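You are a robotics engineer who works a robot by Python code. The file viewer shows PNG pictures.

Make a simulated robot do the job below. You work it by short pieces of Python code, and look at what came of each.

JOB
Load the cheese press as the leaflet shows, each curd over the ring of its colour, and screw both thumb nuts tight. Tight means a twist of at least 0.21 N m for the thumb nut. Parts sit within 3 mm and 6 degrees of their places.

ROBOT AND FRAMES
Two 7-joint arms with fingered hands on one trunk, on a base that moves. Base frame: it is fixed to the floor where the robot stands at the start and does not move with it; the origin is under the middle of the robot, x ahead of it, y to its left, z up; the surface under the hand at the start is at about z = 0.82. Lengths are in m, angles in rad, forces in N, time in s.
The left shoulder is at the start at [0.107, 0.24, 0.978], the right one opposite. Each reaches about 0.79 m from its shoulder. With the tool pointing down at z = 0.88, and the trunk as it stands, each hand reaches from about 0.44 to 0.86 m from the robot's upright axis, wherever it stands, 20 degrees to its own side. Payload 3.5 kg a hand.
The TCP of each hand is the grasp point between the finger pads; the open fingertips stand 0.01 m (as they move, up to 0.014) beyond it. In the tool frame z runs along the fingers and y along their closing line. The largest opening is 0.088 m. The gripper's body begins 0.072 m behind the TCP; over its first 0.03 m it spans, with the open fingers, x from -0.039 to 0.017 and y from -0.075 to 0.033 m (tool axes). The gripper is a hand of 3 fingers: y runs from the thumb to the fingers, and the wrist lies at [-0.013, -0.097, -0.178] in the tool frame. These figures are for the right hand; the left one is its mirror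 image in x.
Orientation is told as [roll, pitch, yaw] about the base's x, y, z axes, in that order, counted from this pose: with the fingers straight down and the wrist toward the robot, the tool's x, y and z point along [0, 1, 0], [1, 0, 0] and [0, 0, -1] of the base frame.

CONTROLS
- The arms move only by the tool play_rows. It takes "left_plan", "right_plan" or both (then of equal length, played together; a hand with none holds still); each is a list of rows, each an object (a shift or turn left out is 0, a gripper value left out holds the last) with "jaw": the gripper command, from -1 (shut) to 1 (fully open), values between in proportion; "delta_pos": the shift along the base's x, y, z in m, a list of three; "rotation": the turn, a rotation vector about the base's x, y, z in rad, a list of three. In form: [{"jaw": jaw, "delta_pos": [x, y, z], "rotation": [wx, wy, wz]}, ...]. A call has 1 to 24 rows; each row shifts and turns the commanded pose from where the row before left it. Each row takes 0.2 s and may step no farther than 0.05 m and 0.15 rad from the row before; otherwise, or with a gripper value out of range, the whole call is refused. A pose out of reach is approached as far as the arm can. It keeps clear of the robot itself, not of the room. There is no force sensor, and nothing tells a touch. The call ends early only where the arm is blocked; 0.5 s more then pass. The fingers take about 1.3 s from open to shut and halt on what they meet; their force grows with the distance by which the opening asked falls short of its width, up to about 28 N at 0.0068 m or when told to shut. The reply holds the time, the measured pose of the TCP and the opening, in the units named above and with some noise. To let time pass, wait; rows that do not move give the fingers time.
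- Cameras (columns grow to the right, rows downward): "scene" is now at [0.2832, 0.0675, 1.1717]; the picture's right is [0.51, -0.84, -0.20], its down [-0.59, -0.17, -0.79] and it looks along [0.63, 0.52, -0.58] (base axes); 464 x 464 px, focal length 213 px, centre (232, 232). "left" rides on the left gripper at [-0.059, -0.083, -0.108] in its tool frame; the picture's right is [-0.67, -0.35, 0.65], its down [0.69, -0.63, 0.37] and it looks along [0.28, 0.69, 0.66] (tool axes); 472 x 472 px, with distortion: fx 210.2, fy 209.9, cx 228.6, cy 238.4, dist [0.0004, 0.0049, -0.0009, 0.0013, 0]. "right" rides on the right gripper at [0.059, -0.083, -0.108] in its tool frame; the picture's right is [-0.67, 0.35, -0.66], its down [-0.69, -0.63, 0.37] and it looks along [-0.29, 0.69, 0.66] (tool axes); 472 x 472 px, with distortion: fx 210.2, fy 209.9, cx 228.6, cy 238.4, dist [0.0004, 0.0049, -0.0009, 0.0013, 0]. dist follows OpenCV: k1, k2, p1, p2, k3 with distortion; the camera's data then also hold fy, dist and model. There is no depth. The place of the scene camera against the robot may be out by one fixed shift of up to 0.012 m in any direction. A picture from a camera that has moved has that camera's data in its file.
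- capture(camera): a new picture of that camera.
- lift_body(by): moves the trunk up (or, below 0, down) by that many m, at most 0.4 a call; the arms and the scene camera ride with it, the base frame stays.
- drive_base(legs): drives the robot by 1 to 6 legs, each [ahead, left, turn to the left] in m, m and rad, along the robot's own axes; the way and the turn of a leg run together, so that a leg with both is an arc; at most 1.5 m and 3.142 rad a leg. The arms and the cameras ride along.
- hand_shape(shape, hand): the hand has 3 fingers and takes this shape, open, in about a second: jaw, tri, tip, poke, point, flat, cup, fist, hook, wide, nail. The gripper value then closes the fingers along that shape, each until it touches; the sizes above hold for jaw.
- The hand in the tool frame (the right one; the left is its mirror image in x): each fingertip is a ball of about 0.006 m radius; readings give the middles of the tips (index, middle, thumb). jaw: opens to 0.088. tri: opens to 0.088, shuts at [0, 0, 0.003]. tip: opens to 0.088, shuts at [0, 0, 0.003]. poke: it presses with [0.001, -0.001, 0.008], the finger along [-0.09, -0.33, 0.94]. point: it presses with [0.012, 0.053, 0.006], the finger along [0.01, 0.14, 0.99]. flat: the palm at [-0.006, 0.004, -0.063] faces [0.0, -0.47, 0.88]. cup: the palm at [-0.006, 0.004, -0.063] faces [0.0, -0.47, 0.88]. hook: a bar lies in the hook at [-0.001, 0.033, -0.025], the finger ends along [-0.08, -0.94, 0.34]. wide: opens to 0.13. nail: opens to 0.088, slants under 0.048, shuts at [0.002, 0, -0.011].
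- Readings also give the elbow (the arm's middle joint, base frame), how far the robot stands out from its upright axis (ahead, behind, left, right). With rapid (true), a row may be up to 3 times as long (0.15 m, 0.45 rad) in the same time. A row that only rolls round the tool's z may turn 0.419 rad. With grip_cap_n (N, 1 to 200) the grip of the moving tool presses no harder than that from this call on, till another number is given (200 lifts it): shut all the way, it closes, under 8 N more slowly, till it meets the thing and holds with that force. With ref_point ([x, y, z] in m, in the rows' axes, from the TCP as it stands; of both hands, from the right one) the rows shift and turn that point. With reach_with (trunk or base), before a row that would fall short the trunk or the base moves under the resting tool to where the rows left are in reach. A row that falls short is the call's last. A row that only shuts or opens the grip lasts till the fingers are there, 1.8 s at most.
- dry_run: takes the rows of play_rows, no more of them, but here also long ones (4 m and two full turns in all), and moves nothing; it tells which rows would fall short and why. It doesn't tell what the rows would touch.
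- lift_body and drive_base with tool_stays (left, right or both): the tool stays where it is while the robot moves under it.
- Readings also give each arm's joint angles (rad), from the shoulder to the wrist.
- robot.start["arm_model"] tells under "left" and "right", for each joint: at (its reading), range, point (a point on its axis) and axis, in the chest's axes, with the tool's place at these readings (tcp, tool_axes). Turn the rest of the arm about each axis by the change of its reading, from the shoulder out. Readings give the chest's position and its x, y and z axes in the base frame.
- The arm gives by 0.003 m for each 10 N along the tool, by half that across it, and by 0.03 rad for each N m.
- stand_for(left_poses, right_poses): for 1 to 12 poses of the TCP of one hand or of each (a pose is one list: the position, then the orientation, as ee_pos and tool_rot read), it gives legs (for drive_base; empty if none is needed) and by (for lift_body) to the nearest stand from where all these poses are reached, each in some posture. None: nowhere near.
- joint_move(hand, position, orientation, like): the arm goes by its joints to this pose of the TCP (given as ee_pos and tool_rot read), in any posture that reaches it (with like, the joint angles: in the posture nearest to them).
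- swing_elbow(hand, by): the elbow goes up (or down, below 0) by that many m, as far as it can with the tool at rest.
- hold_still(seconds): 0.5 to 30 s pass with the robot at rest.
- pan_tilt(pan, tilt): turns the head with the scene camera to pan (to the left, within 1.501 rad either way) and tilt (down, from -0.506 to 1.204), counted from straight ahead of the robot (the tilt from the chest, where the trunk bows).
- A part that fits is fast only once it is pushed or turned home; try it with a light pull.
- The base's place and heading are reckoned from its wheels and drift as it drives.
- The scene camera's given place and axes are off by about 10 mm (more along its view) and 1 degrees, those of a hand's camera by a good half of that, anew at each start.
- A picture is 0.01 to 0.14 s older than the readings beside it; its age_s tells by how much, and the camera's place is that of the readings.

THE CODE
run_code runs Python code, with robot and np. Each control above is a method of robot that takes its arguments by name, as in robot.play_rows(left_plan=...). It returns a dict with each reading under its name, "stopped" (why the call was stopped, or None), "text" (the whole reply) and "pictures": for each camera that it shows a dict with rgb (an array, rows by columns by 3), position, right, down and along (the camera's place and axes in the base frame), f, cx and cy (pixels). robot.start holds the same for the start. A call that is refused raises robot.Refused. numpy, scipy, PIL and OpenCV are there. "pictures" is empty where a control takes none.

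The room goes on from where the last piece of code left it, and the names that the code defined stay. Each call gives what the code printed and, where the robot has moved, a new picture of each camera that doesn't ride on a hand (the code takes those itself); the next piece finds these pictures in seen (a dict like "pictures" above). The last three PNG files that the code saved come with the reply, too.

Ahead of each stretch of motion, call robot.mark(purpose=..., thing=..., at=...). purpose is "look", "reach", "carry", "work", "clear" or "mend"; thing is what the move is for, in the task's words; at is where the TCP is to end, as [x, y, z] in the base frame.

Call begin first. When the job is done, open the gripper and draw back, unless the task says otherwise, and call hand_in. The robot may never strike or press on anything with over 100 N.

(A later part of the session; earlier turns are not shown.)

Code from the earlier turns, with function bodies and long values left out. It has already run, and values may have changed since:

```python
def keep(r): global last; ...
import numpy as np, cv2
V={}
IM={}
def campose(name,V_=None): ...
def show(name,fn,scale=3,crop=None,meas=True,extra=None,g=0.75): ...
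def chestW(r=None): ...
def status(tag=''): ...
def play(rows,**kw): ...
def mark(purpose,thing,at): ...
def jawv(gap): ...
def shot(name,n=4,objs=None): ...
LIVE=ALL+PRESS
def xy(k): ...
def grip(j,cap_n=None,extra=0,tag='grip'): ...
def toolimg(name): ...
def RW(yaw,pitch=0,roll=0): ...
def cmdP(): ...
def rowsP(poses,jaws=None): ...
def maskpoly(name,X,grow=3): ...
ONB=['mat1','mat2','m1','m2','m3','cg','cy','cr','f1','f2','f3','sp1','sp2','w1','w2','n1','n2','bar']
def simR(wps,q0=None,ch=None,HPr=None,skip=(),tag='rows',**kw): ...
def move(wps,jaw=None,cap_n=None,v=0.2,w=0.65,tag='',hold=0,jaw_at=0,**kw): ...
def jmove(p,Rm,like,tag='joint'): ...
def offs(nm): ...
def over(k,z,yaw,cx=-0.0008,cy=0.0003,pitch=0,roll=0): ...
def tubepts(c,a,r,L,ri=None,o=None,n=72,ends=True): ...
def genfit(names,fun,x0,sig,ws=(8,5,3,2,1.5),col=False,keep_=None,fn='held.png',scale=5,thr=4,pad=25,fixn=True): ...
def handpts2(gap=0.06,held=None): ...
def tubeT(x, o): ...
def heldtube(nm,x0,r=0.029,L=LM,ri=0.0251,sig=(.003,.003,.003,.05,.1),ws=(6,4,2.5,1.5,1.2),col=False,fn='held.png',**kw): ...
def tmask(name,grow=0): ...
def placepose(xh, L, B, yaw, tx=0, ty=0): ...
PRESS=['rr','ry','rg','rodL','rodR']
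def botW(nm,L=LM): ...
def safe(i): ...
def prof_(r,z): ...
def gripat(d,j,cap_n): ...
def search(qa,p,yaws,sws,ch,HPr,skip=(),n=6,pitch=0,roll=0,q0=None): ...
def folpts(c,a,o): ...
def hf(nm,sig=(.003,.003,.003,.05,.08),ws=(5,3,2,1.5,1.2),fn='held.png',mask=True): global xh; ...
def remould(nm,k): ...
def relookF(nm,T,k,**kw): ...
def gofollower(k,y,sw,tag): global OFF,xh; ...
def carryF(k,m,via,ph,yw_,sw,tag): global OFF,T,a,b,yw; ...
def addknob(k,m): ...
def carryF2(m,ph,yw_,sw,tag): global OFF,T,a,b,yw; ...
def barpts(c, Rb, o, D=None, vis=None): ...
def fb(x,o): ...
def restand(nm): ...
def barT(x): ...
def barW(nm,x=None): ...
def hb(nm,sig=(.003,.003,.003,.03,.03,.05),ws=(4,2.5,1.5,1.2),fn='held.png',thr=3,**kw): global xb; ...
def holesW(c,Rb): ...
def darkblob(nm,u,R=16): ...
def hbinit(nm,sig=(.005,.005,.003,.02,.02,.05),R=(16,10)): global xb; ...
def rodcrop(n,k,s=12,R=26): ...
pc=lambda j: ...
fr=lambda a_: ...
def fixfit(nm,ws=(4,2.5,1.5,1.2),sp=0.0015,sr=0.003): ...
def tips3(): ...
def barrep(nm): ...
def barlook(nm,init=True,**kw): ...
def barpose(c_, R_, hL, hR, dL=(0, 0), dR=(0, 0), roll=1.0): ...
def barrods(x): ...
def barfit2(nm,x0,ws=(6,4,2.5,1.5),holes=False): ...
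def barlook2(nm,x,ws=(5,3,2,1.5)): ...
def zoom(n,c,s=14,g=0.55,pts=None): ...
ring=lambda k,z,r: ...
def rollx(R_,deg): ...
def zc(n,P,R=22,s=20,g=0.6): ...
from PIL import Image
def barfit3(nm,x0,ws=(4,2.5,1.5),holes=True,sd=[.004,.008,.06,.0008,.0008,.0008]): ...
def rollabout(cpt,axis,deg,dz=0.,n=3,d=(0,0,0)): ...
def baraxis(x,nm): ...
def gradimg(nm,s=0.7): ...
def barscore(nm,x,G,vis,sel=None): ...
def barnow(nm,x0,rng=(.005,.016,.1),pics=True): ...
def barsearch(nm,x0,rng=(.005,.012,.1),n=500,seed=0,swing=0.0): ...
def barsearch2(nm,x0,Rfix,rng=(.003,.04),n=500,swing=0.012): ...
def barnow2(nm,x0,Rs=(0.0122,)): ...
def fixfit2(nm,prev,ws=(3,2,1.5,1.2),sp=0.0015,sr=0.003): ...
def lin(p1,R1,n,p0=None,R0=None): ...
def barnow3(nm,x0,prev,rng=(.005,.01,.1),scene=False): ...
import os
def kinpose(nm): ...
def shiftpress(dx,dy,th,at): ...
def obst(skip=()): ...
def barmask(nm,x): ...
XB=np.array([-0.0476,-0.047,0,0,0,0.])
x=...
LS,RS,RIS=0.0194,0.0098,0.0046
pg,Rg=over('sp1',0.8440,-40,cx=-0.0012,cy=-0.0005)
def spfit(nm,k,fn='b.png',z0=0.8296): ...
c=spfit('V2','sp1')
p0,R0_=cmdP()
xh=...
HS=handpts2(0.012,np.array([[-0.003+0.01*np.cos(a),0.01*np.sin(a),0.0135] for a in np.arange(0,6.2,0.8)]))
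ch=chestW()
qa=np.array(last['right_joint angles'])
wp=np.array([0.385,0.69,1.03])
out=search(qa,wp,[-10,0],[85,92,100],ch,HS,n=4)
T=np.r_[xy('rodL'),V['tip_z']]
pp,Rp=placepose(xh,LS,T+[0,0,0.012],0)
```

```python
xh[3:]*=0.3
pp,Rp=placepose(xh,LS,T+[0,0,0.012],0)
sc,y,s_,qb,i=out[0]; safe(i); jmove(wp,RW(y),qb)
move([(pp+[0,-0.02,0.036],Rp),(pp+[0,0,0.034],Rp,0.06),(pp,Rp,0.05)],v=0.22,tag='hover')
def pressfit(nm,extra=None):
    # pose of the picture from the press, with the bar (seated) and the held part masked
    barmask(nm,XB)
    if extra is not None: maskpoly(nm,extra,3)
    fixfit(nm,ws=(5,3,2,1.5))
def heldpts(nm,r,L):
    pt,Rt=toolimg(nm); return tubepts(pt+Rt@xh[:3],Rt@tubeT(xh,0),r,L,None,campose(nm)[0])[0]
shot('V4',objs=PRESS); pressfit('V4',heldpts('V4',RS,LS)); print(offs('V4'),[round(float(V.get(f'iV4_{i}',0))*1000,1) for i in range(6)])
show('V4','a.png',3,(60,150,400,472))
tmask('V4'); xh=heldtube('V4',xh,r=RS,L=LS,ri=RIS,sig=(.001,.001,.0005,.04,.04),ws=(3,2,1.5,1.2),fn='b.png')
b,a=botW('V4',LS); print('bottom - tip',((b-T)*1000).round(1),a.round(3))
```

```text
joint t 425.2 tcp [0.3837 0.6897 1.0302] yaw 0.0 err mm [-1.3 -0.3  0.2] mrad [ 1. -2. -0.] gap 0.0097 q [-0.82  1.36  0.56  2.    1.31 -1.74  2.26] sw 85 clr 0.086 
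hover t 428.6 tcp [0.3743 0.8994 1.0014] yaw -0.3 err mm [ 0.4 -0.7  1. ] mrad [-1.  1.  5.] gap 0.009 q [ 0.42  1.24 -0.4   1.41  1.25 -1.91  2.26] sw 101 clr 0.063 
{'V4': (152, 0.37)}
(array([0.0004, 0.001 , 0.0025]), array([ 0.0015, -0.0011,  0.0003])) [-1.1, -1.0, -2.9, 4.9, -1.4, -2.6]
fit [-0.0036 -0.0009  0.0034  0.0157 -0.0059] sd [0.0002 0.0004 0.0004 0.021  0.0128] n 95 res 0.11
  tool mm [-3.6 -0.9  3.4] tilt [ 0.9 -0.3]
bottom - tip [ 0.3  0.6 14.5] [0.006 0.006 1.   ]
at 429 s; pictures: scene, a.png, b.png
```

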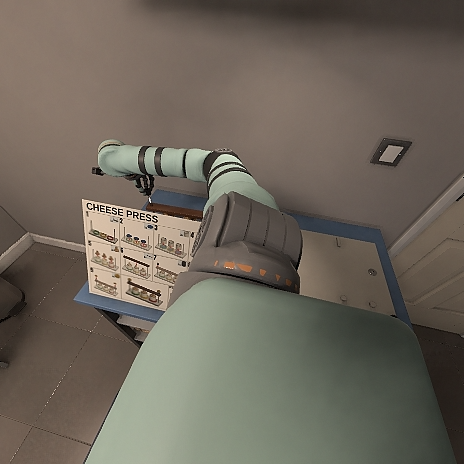

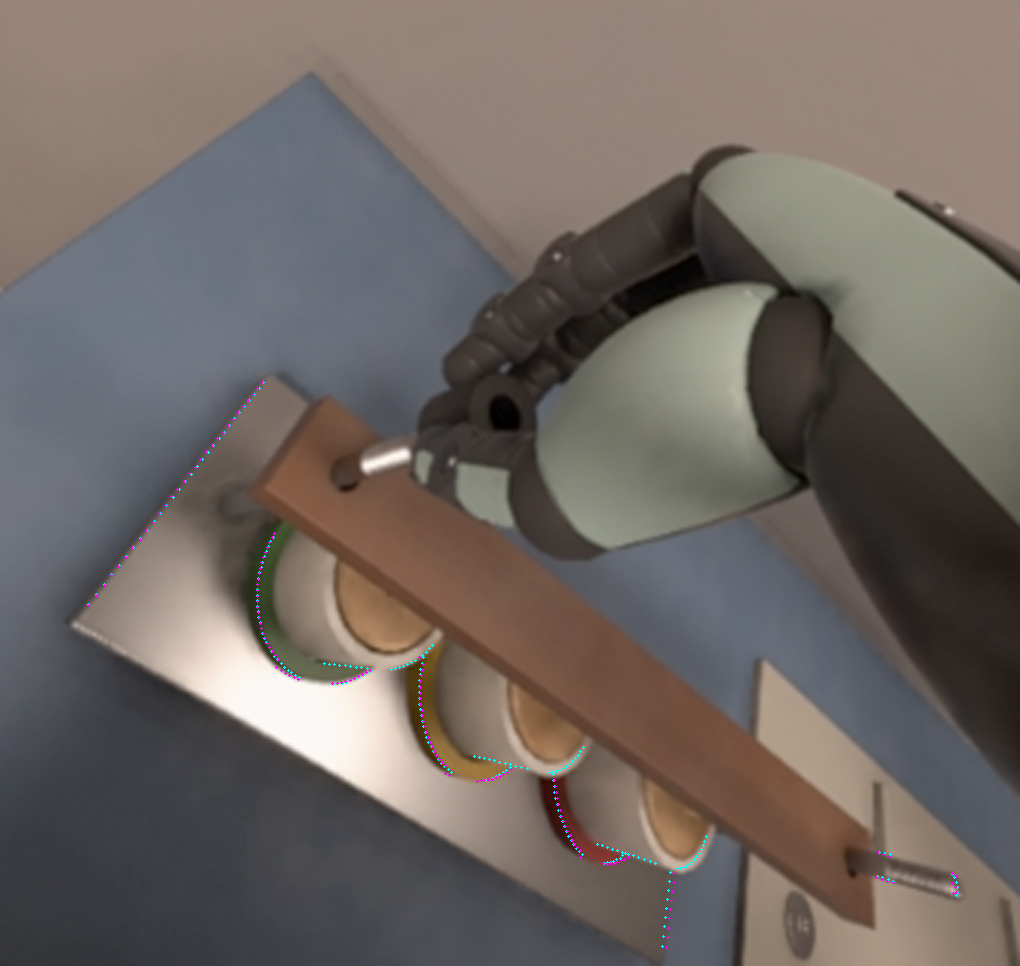

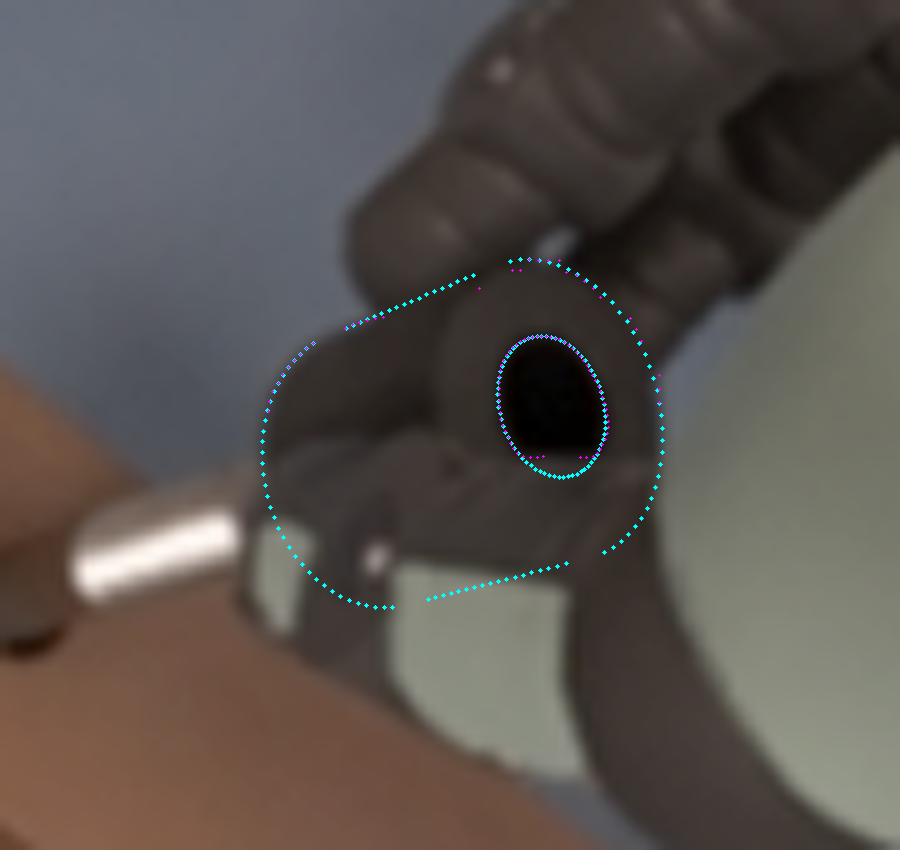

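```python
def rodpts(k,zs=((.0031,None),(.004,.951),(.0048,0.9337))):
    an=np.linspace(0,2*np.pi,21)[:-1]; c=xy(k)
    return np.vstack([np.c_[c[0]+r*np.cos(an),c[1]+r*np.sin(an),(z or V['tip_z'])+0*an] for r,z in zs])
def barP(nm,x=None):
    o,Rc_=campose(nm); P=barpts(*barrods(XB if x is None else x),o,vis=np.array([-.1,.1,.1]))[0]; return P[(P-o)@Rc_[:,2]>0.03]
a1=zoom('V4',(135,270,215,335),11,0.6,pts=np.vstack([rodpts('rodL'),barP('V4')]))
sv=[V[f'iV4_{i}'] for i in range(6)]
for i in range(6): V[f'iV4_{i}']=0.
a2=zoom('V4',(135,270,215,335),11,0.6,pts=np.vstack([rodpts('rodL'),barP('V4')]))
for i in range(6): V[f'iV4_{i}']=sv[i]
Image.fromarray(np.hstack([a1,a2])).save('a.png')
```

```text
at 429 s; pictures: a.png
```

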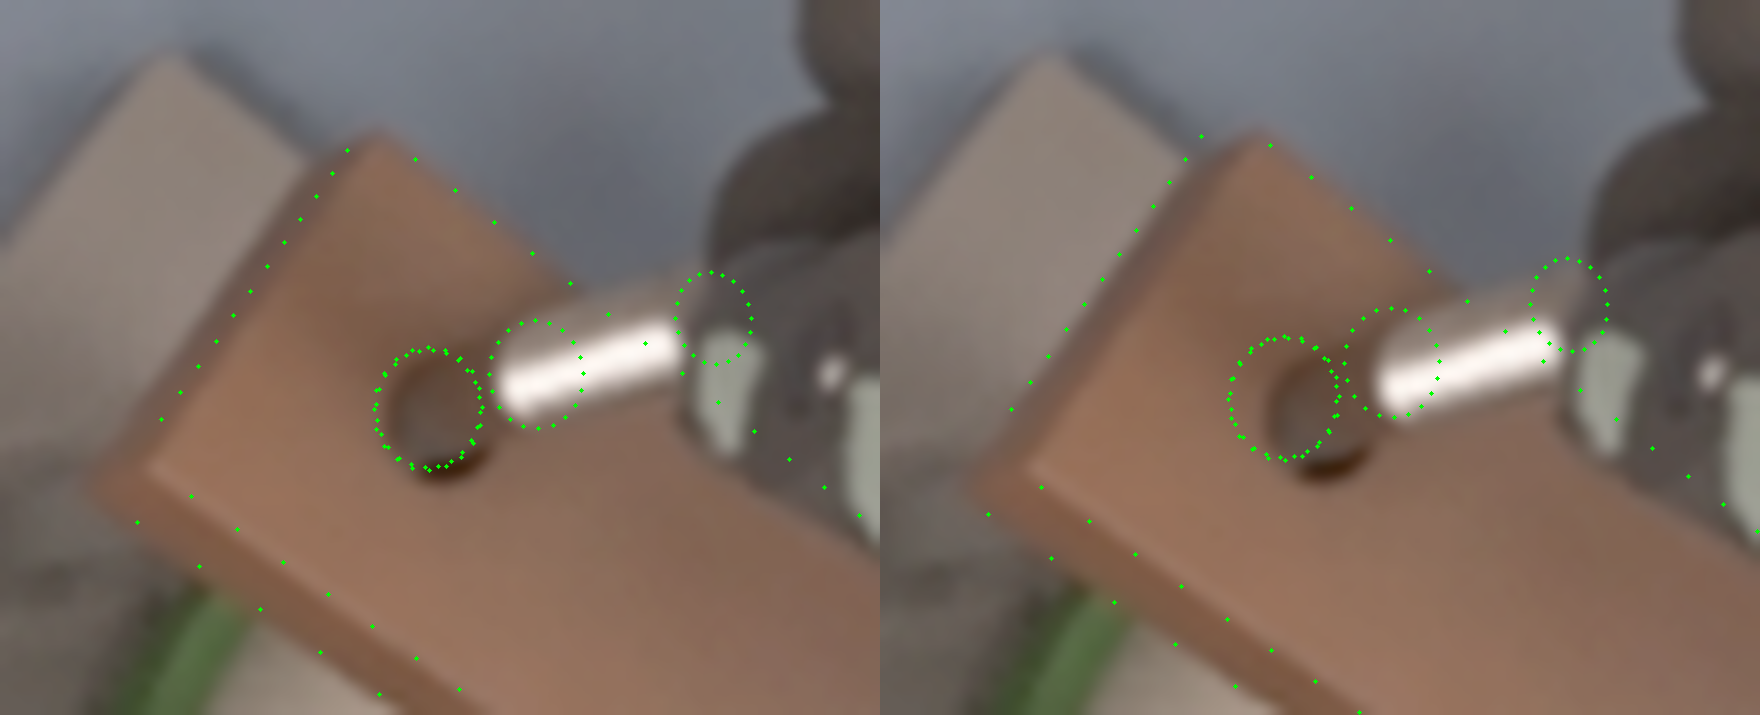

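```python
p0,R0_=cmdP(); d=np.array([-0.0005,-0.0003,0])
play(rowsP([(p0+d+[0,0,-h*1e-3],R0_) for h in (3,7,10,12.5,14.5,16.5,18.5)])); status('on')
def heldnow(nm,prev,r,L,ri,T,sig=(.0015,.0015,.003,.06,.06),ws=(4,2.5,1.5,1.2),crop_=(170,250,270,330)):
    global xh
    shot(nm,objs=PRESS); barmask(nm,XB); maskpoly(nm,heldpts(nm,r,L),3); fixfit2(nm,prev)
    tmask(nm); xh=heldtube(nm,xh,r=r,L=L,ri=ri,sig=sig,ws=ws,fn='b.png'); b,a=botW(nm,L); print('bottom - tip',((b-T)*1000).round(1),a.round(3),'offs',(offs(nm)[0]*1000).round(1),'tips',last['right_fingertips']); return b
b=heldnow('V5','V4',RS,LS,RIS,T)
```

```text
on t 430.4 tcp [0.3737 0.9002 0.9827] yaw -0.3 err mm [0.3 0.3 0.8] mrad [-1.  1.  5.] gap 0.0077 q [ 0.42  1.21 -0.42  1.38  1.2  -1.86  2.25] sw 101 clr 0.057 
{'V5': (165, 0.21)}
fit [-0.0037 -0.0009  0.0034  0.0099  0.0099] sd [0.0005 0.0008 0.001  0.0224 0.0145] n 110 res 0.13
  tool mm [-3.7 -0.9  3.4] tilt [0.6 0.6]
bottom - tip [-0.7  0.2 -5. ] [ 0.002 -0.012  1.   ] offs [-0.1  0.8  1.4] tips [[0.0047, 0.0084, 0.0041], [-0.0085, 0.0121, 0.0033], [-0.0009, -0.0143, 0.0028]]
at 430 s; pictures: scene, b.png
```

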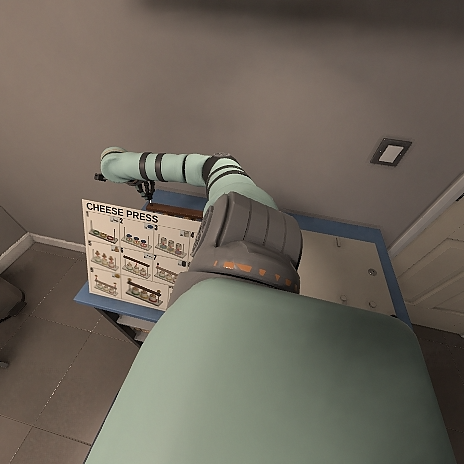

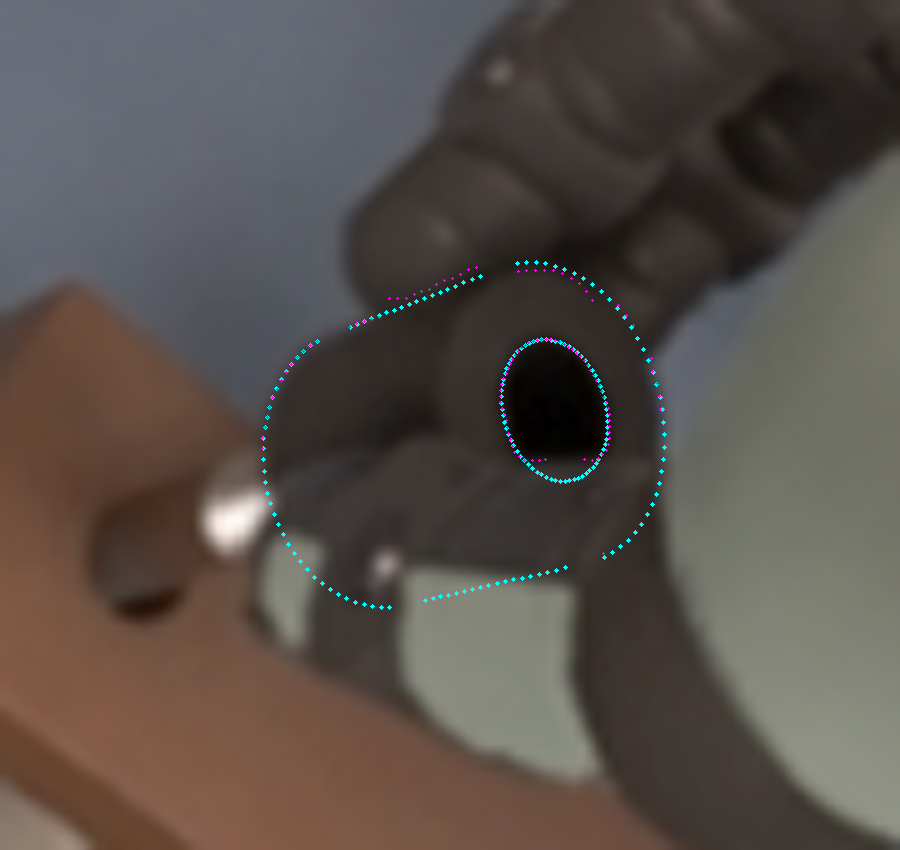

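```python
p0,R0_=cmdP(); d=np.array([0.0005,-0.0002,0])
play(rowsP([(p0+d+[0,0,-h*1e-3],R0_) for h in (4,10,17,24,30,34,36)])); status('down')
mark('clear','spacer',[0.373,0.89,1.0]); grip(jawv(0.034),5)
shot('V6',objs=PRESS); barmask('V6',XB); fixfit2('V6','V5')
def onrod(nm,k,z0,r,L,ri,fn='b.png',col=False,ws=(4,2.5,1.5)):
    tmask(nm); c=xy(k)
    x=genfit([nm],lambda x,o:tubepts(np.r_[x[:2],x[2]+L/2],[0,0,1.],r,L,ri,o,n=48),[*c,z0],[.0007,.0007,.003],ws=ws,fn=fn,col=col); print('off rod mm',((x[:2]-c)*1000).round(1),'bottom z',x[2].round(4),'top',(x[2]+L).round(4)); return x
x=onrod('V6','rodL',0.9337,RS,LS,None)
```

```text
down t 432.3 tcp [0.3727 0.9002 0.9466] yaw -0.3 err mm [-1.2  0.5  0.7] mrad [-1.  1.  5.] gap 0.0067 q [ 0.4   1.15 -0.45  1.32  1.11 -1.77  2.23] sw 101 clr 0.039 
grip t 433.9 tcp [0.373  0.9001 0.9456] yaw -0.3 err mm [-0.9  0.4 -0.3] mrad [-1.  1.  5.] gap 0.036 q [ 0.4   1.15 -0.45  1.32  1.11 -1.77  2.22] sw 101 clr 0.040 
   tips [[0.0054, 0.023, 0.0029], [-0.0094, 0.0228, 0.0026], [-0.0002, -0.0235, 0.0017]]
{'V6': (177, 0.16)}
fit [0.3739 0.8962 0.936 ] sd [0.0005 0.0003 0.0008] n 16 res 0.3
off rod mm [ 0.8 -0.8] bottom z 0.936 top 0.9554
at 434 s; pictures: scene, b.png
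```

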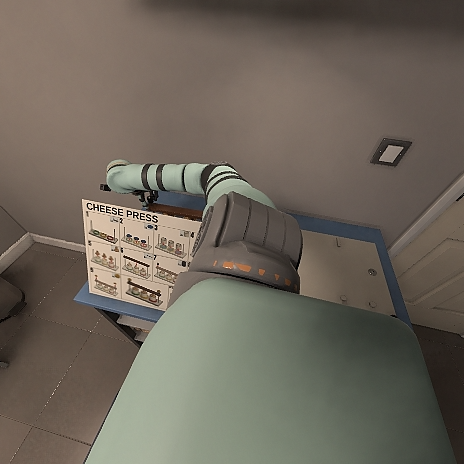

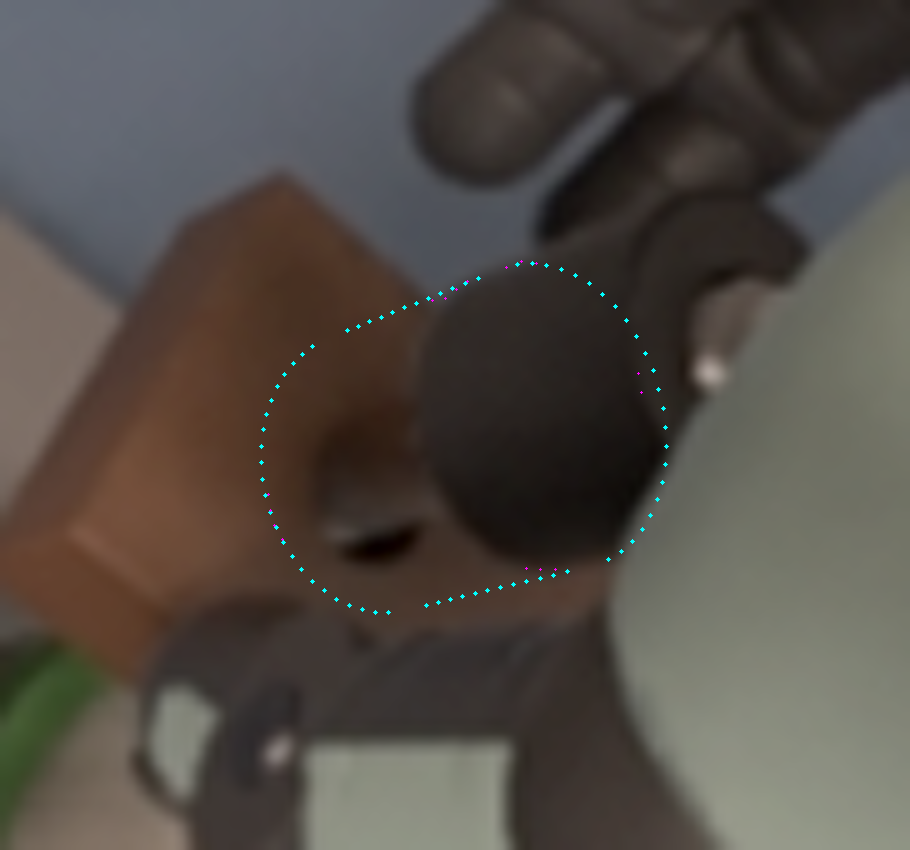

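```python
def onrod(nm,k,z0,r,L,ri,fn='b.png',col=False,ws=(4,2.5,1.5),tilt=0.04,zs=.003):
    tmask(nm); c=xy(k)
    x=genfit([nm],lambda x,o:tubepts(np.r_[x[:2],x[2]+L/2],[x[3],x[4],1.],r,L,ri,o,n=48),[*c,z0,0,0],[.0007,.0007,zs,tilt,tilt],ws=ws,fn=fn,col=col); print('off rod mm',((x[:2]-c)*1000).round(1),'bottom z',x[2].round(4),'top',(x[2]+L).round(4),'tilt',np.degrees(x[3:]).round(1)); return x
x=onrod('V6','rodL',0.952,RS,LS,RIS)
Image.fromarray(zoom('V6',(170,220,290,330),9,0.5,pts=rodpts('rodL'))).save('a.png')
```

```text
fit [ 0.3731  0.8966  0.9544 -0.0359 -0.0172] sd [0.0005 0.0003 0.0006 0.024  0.015 ] n 46 res 0.18
off rod mm [-0.  -0.4] bottom z 0.9544 top 0.9738 tilt [-2.1 -1. ]
at 434 s; pictures: b.png, a.png
```

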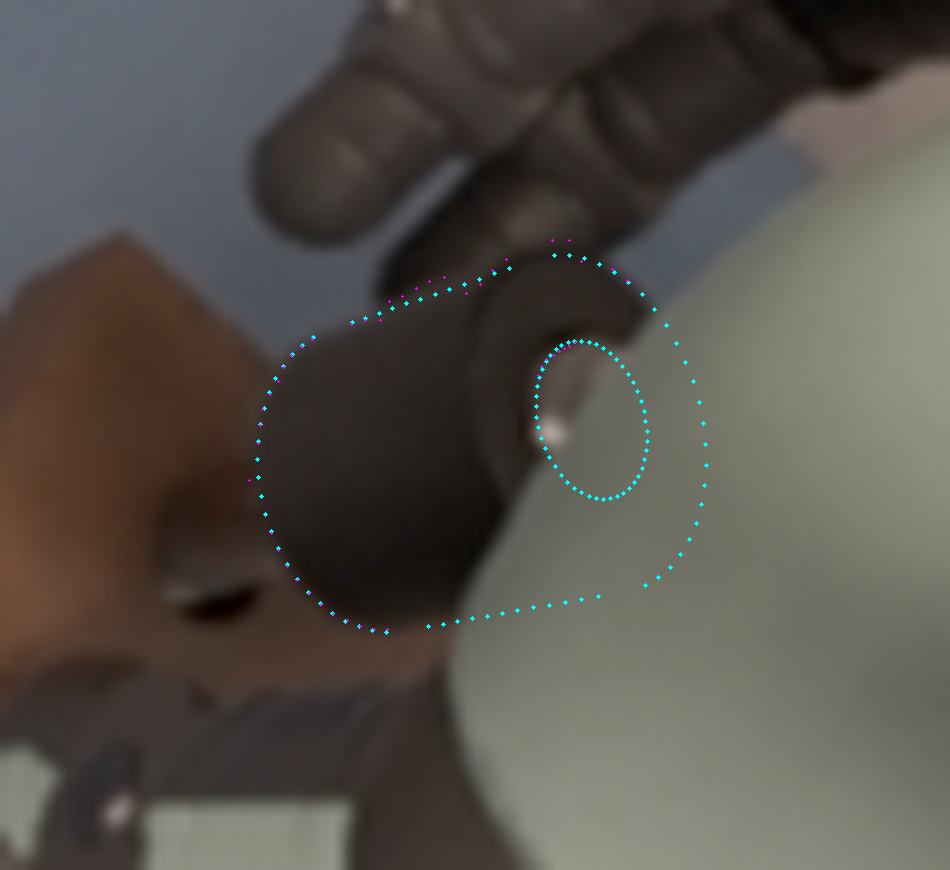

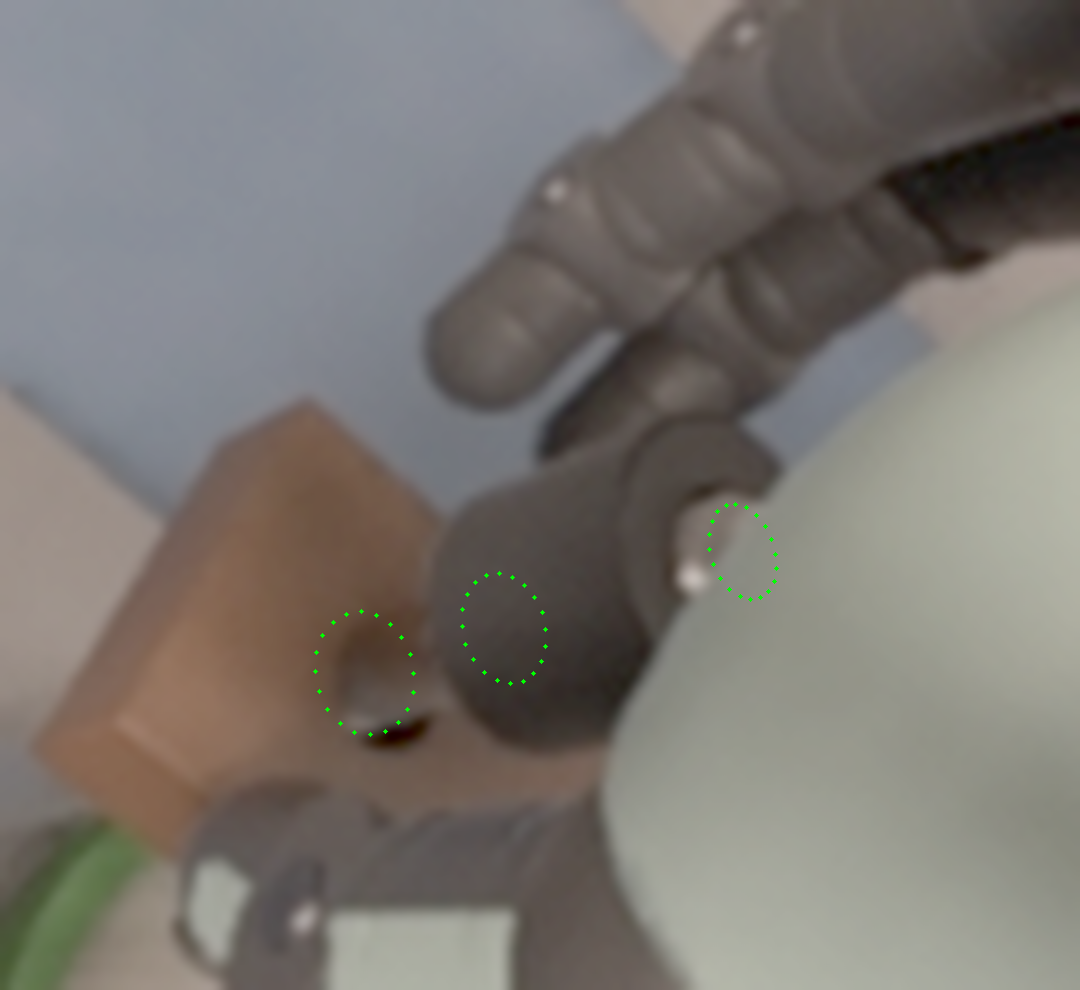

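```python
p0,R0_=cmdP(); pt,Rt=toolimg('V6'); print(pt,p0,offs('V6')[0]); o_=offs('V6')[0]
th=np.array(last['right_fingertips'][2])
def thumb_at(dx): return np.r_[xy('rodL')+[dx,-0.0003],0.9585]-R0_@th-o_
mark('mend','spacer',thumb_at(-0.0138))
ps=[(p0+(thumb_at(-0.0215)-p0)*f,R0_) for f in (0.4,0.8,1.0)]+[(thumb_at(-d*1e-3),R0_) for d in (19,17.5,16.5,15.6,14.7,13.8)]
play(rowsP(ps)); status('nudged')
shot('V7',objs=PRESS); barmask('V7',XB); fixfit2('V7','V6')
Image.fromarray(zoom('V7',(150,220,290,350),7,0.5,pts=rodpts('rodL'))).save('a.png'); print(last['right_fingertips'],offs('V7')[0])
```

```text
[0.3745 0.9004 0.9465] [0.3739 0.8997 0.9459] [0.0006 0.0007 0.0006]
nudged t 436.0 tcp [0.3836 0.8969 0.959 ] yaw -0.3 err mm [ 1.3  0.7 -0.8] mrad [1. 1. 5.] gap 0.0361 q [ 0.4   1.18 -0.43  1.33  1.14 -1.78  2.21] sw 100 clr 0.054 
{'V7': (164, 0.19)}
[[0.0054, 0.023, 0.0029], [-0.0094, 0.0228, 0.0026], [0.0001, -0.025, 0.0019]] [0.0006 0.0005 0.0005]
at 436 s; pictures: scene, a.png
```

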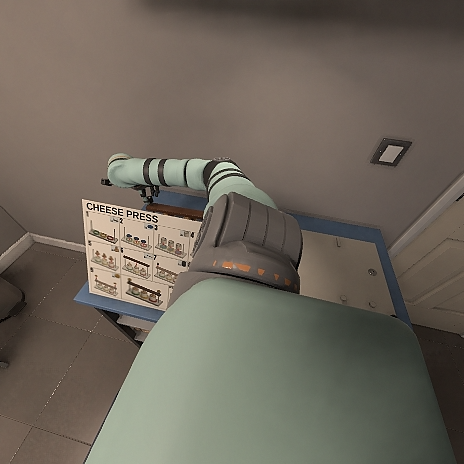

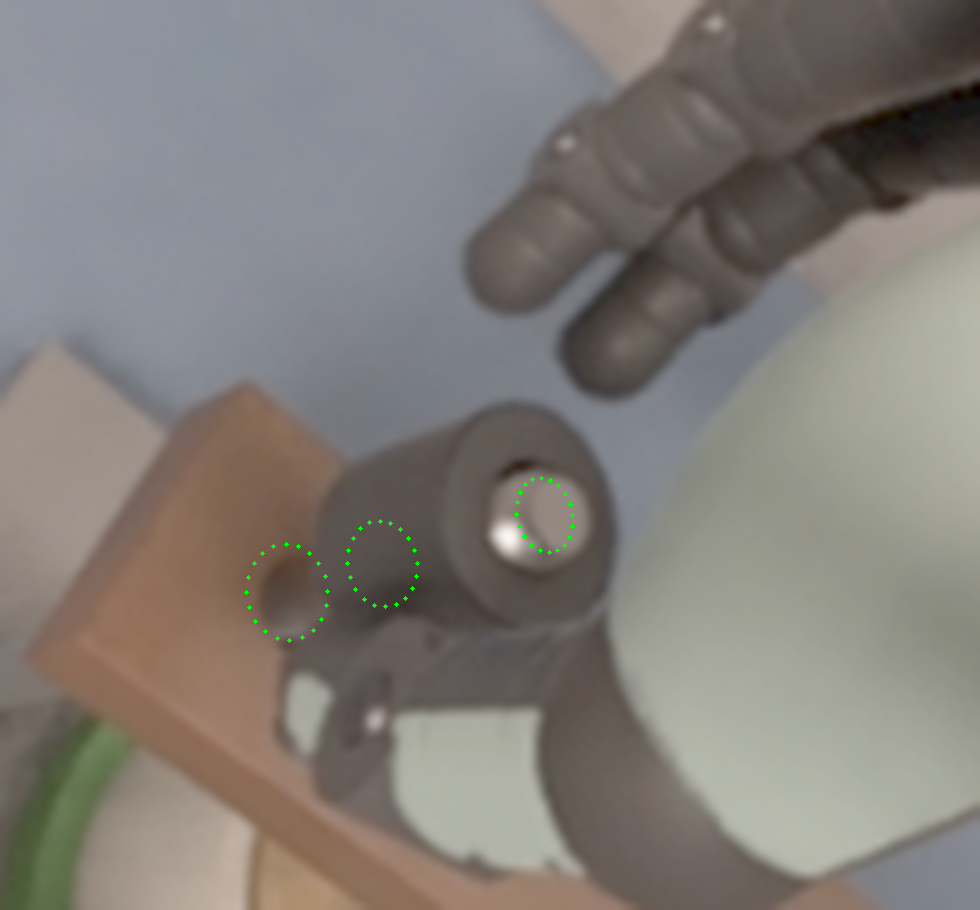

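```python
x=onrod('V7','rodL',0.953,RS,LS,None,ws=(5,3,2,1.5))
Image.fromarray(zoom('V7',(205,272,247,314),22,0.45)).save('a.png')
```

```text
fit [ 0.3733  0.8971  0.9544  0.0146 -0.0003] sd [0.0004 0.0003 0.0006 0.0277 0.0215] n 41 res 0.1
off rod mm [0.2 0.2] bottom z 0.9544 top 0.9738 tilt [ 0.8 -0. ]
at 436 s; pictures: b.png, a.png
```

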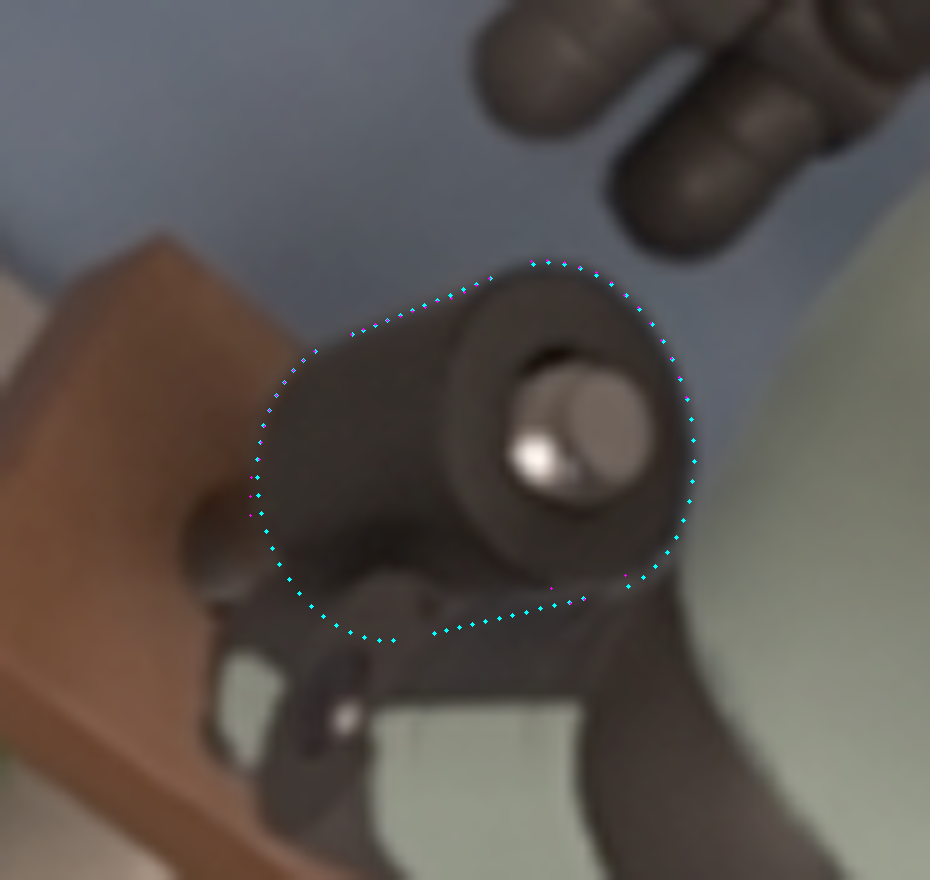

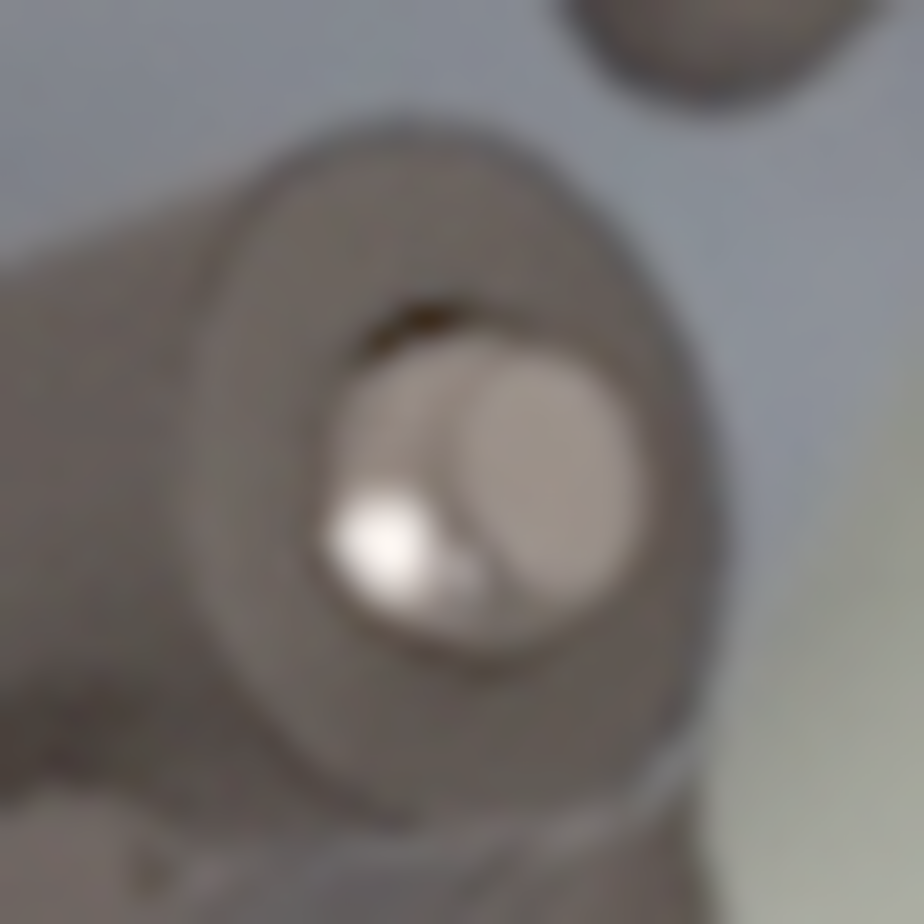

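```python
p0,R0_=cmdP(); o_=offs('V7')[0]
pc_=np.r_[xy('rodL'),0.9665]-R0_@np.array([-0.003,-0.0009,0])-o_
play(rowsP([(p0+[-0.002,0,0],R0_),(p0+[-0.0045,0.0005,0.001],R0_),(pc_,R0_)])); status('centred')
shot('V8',objs=PRESS); barmask('V8',XB); fixfit2('V8','V7')
Image.fromarray(zoom('V8',(150,220,290,350),7,0.5,pts=rodpts('rodL'))).save('a.png'); print(last['right_fingertips'],offs('V8')[0])
```

```text
centred t 436.9 tcp [0.3738 0.8999 0.9664] yaw -0.3 err mm [0.4 0.5 0.4] mrad [-1.  1.  5.] gap 0.036 q [ 0.4   1.18 -0.42  1.36  1.16 -1.83  2.24] sw 101 clr 0.050 
{'V8': (170, 0.16)}
[[0.0054, 0.023, 0.0029], [-0.0094, 0.0228, 0.0026], [0.0005, -0.0238, 0.002]] [0.0006 0.0005 0.0013]
at 437 s; pictures: scene, a.png
```

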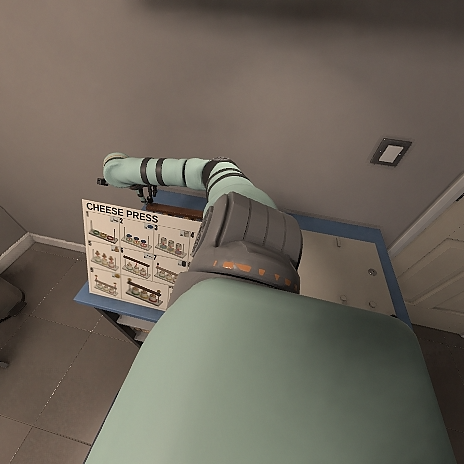

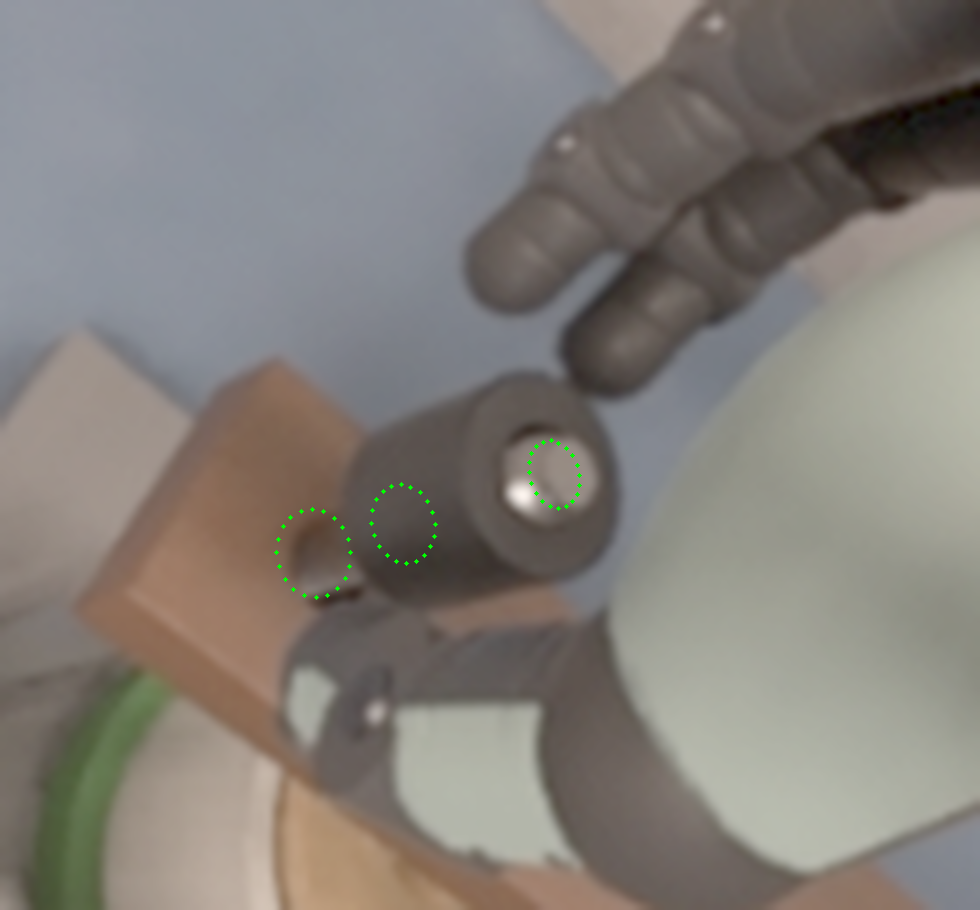

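```python
x=onrod('V8','rodL',0.954,RS,LS,None,ws=(4,2.5,1.5))
Image.fromarray(zoom('V8',(185,268,245,312),16,0.45)).save('a.png')
print([f for f in os.listdir('.') if f.endswith('.png')])
print([(n,IM[n]['cam']) for n in IM][:40])
```

```text
fit [0.3736 0.8971 0.9542 0.     0.0015] sd [0.0004 0.0003 0.0005 0.0281 0.0223] n 55 res 0.1
off rod mm [0.5 0.1] bottom z 0.9542 top 0.9736 tilt [0.  0.1]
['E16.png', 'F1.png', 'E16s.png', 'E18.png', 'E14.png', 'D3.png', 'A.png', 'F2.png', 'a.png', 'top.png', 'E15.png', 'h1.png', 'E5.png', 'h0.png', 'now.png', 'c.png', 'scene.png', 'E1.png', 't3.png', 'E10.png', 'h2.png', 'held.png', 'E12.png', 'E13.png', 't2.png', 'G1.png', 'E17.png', 'D6.png', 'left.png', 'D7.png', 'look.png', 'D1.png', 't1.png', 'E8.png', 'D2s.png', 'nails.png', 'b.png', 'right.png', 'D1s.png']
[('S', 'scene'), ('S2', 'right'), ('S3', 'right'), ('L', 'left'), ('R', 'right'), ('L2', 'right'), ('R2', 'right'), ('S5', 'right'), ('R3', 'right'), ('A1', 'right'), ('A2', 'right'), ('TOOL', 'right'), ('A3', 'right'), ('A4', 'right'), ('A5', 'right'), ('A6', 'right'), ('A7', 'right'), ('B1', 'right'), ('C1', 'right'), ('S6', 'right'), ('C2', 'right'), ('C3', 'right'), ('Q', 'right'), ('C4', 'right'), ('C5', 'right'), ('C6', 'right'), ('C7', 'right'), ('C8', 'right'), ('C9', 'right'), ('C10', 'right'), ('C11', 'right'), ('C12', 'right'), ('C13', 'right'), ('C14', 'right'), ('D1', 'right'), ('D2', 'right'), ('D3', 'right'), ('D4', 'right'), ('D5', 'right'), ('D6', 'right')]
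at 437 s; pictures: b.png, a.png
```

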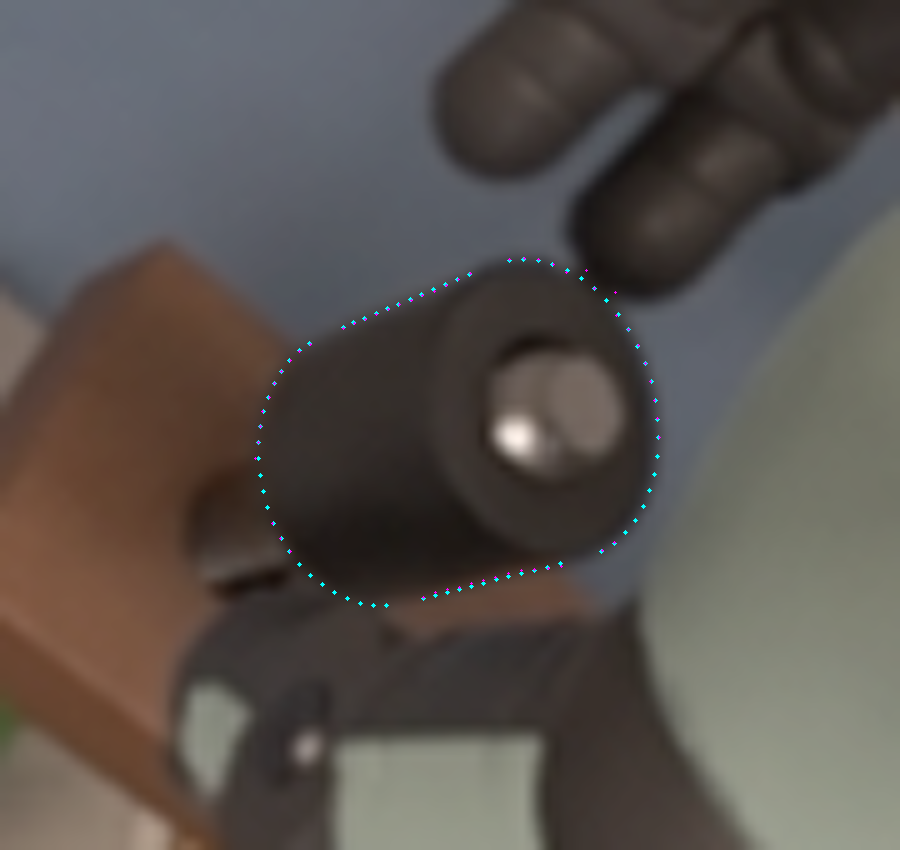

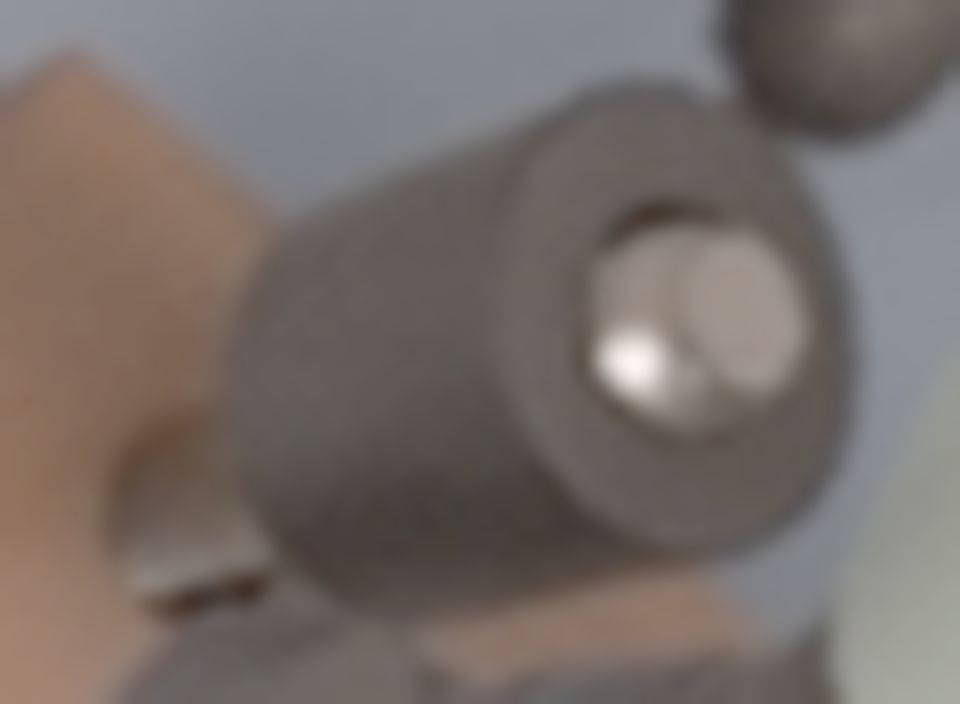

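```python
pt,Rt=toolimg('V8'); c=(np.r_[x[:2],x[2]+LS/2]-pt)@Rt; print(c*1000)
mark('mend','spacer',np.r_[xy('rodL'),0.946])
gripat(np.array([c[0]+0.003,c[1]+0.0009,0]),-1,9)
p0,R0_=cmdP()
seq=[(0,0,-0.8),(0,0,-1.6),(-0.6,0,-1.8),(-1.2,0,-2.0),(-1.8,0,-2.0),(-1.2,0,-2.2),(-0.5,0,-2.4)]
play(rowsP([(p0+np.array(s_)*1e-3,R0_) for s_ in seq])); status('eased')
shot('V9',objs=PRESS); barmask('V9',XB); fixfit2('V9','V8'); print(last['right_fingertips'],offs('V9')[0])
x=onrod('V9','rodL',0.953,RS,LS,None,ws=(4,2.5,1.5))
```

```text
[-2.9214 -0.455   3.407 ]
grip t 438.8 tcp [0.3742 0.9006 0.9669] yaw -0.3 err mm [0.3 1.1 0.9] mrad [-1.  1.  5.] gap 0.0126 q [ 0.41  1.18 -0.42  1.36  1.16 -1.82  2.24] sw 101 clr 0.052 
   tips [[0.0063, 0.0077, 0.004], [-0.0086, 0.014, 0.0029], [-0.0005, -0.0168, 0.0035]]
eased t 440.6 tcp [0.3728 0.9004 0.965 ] yaw -0.3 err mm [-0.5  0.8  1.4] mrad [-1.  1.  5.] gap 0.0097 q [ 0.4   1.18 -0.42  1.36  1.16 -1.82  2.24] sw 101 clr 0.049 
{'V9': (174, 0.2)}
[[0.0061, 0.0069, 0.0032], [-0.0092, 0.0113, 0.0027], [0.0003, -0.0139, 0.0032]] [0.0008 0.0007 0.0016]
fit [ 0.3725  0.8963  0.951  -0.01    0.0247] sd [0.0005 0.0004 0.0007 0.0303 0.0213] n 35 res 0.22
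off rod mm [-0.6 -0.6] bottom z 0.951 top 0.9704 tilt [-0.6  1.4]
at 441 s; pictures: scene, b.png
```

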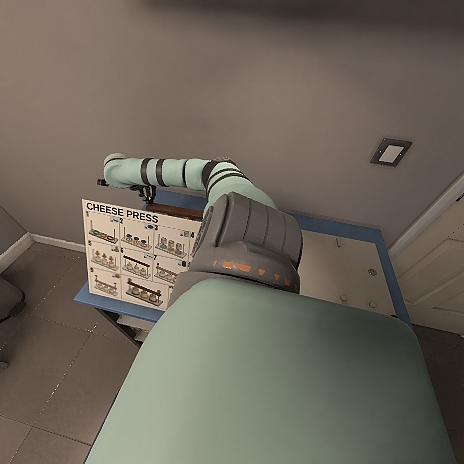

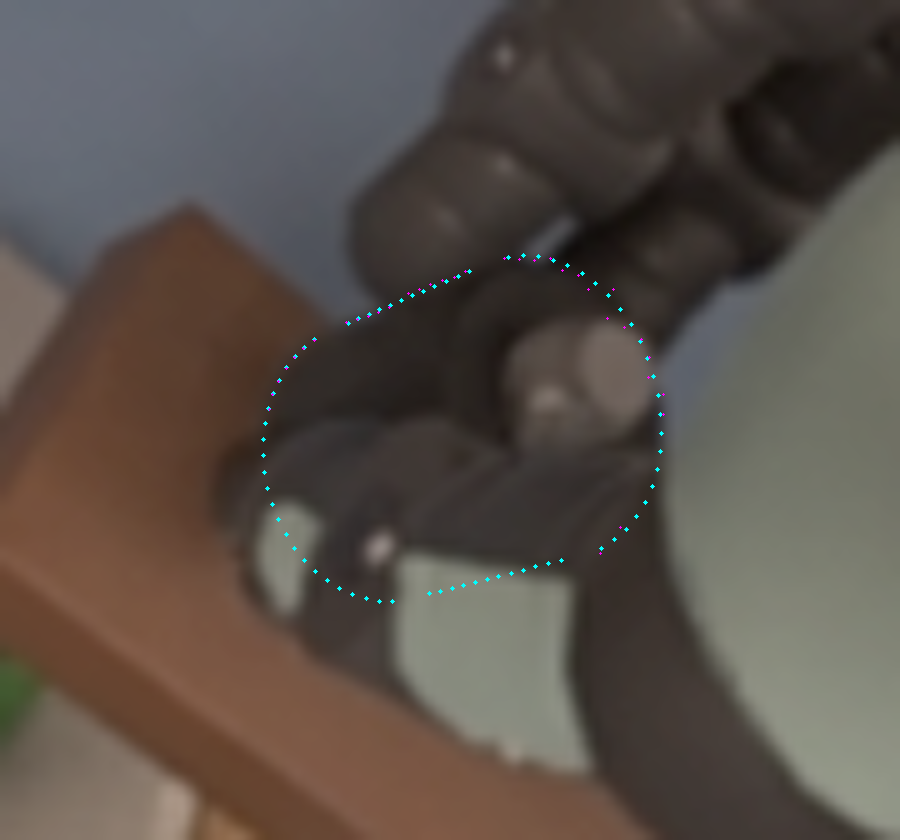

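```python
p0,R0_=cmdP(); mark('carry','spacer',p0+[0,0,-0.018])
play(rowsP([(p0+[0.0004,0,-h*1e-3],R0_) for h in (2,5,9,13,16,18)])); status('down')
mark('clear','spacer',[0.373,0.89,1.0]); grip(jawv(0.034),9)
shot('V10',objs=PRESS); barmask('V10',XB); fixfit2('V10','V9')
x=onrod('V10','rodL',0.9337,RS,LS,None)
```

```text
down t 442.3 tcp [0.3739 0.9007 0.9481] yaw -0.3 err mm [0.2 1.2 2.5] mrad [-1.  1.  5.] gap 0.0102 q [ 0.41  1.15 -0.44  1.32  1.11 -1.78  2.23] sw 101 clr 0.040 
grip t 443.7 tcp [0.3742 0.9006 0.946 ] yaw -0.3 err mm [0.4 1.1 0.4] mrad [-1.  1.  5.] gap 0.0353 q [ 0.4   1.15 -0.44  1.32  1.11 -1.78  2.23] sw 101 clr 0.040 
   tips [[0.0054, 0.0225, 0.0034], [-0.0091, 0.0232, 0.003], [-0.0007, -0.0244, 0.0019]]
{'V10': (176, 0.17)}
fit [ 0.373   0.896   0.9356 -0.0119 -0.0059] sd [0.0004 0.0003 0.0006 0.0277 0.0247] n 52 res 0.15
off rod mm [-0.1 -1. ] bottom z 0.9356 top 0.955 tilt [-0.7 -0.3]
at 444 s; pictures: scene, b.png
```

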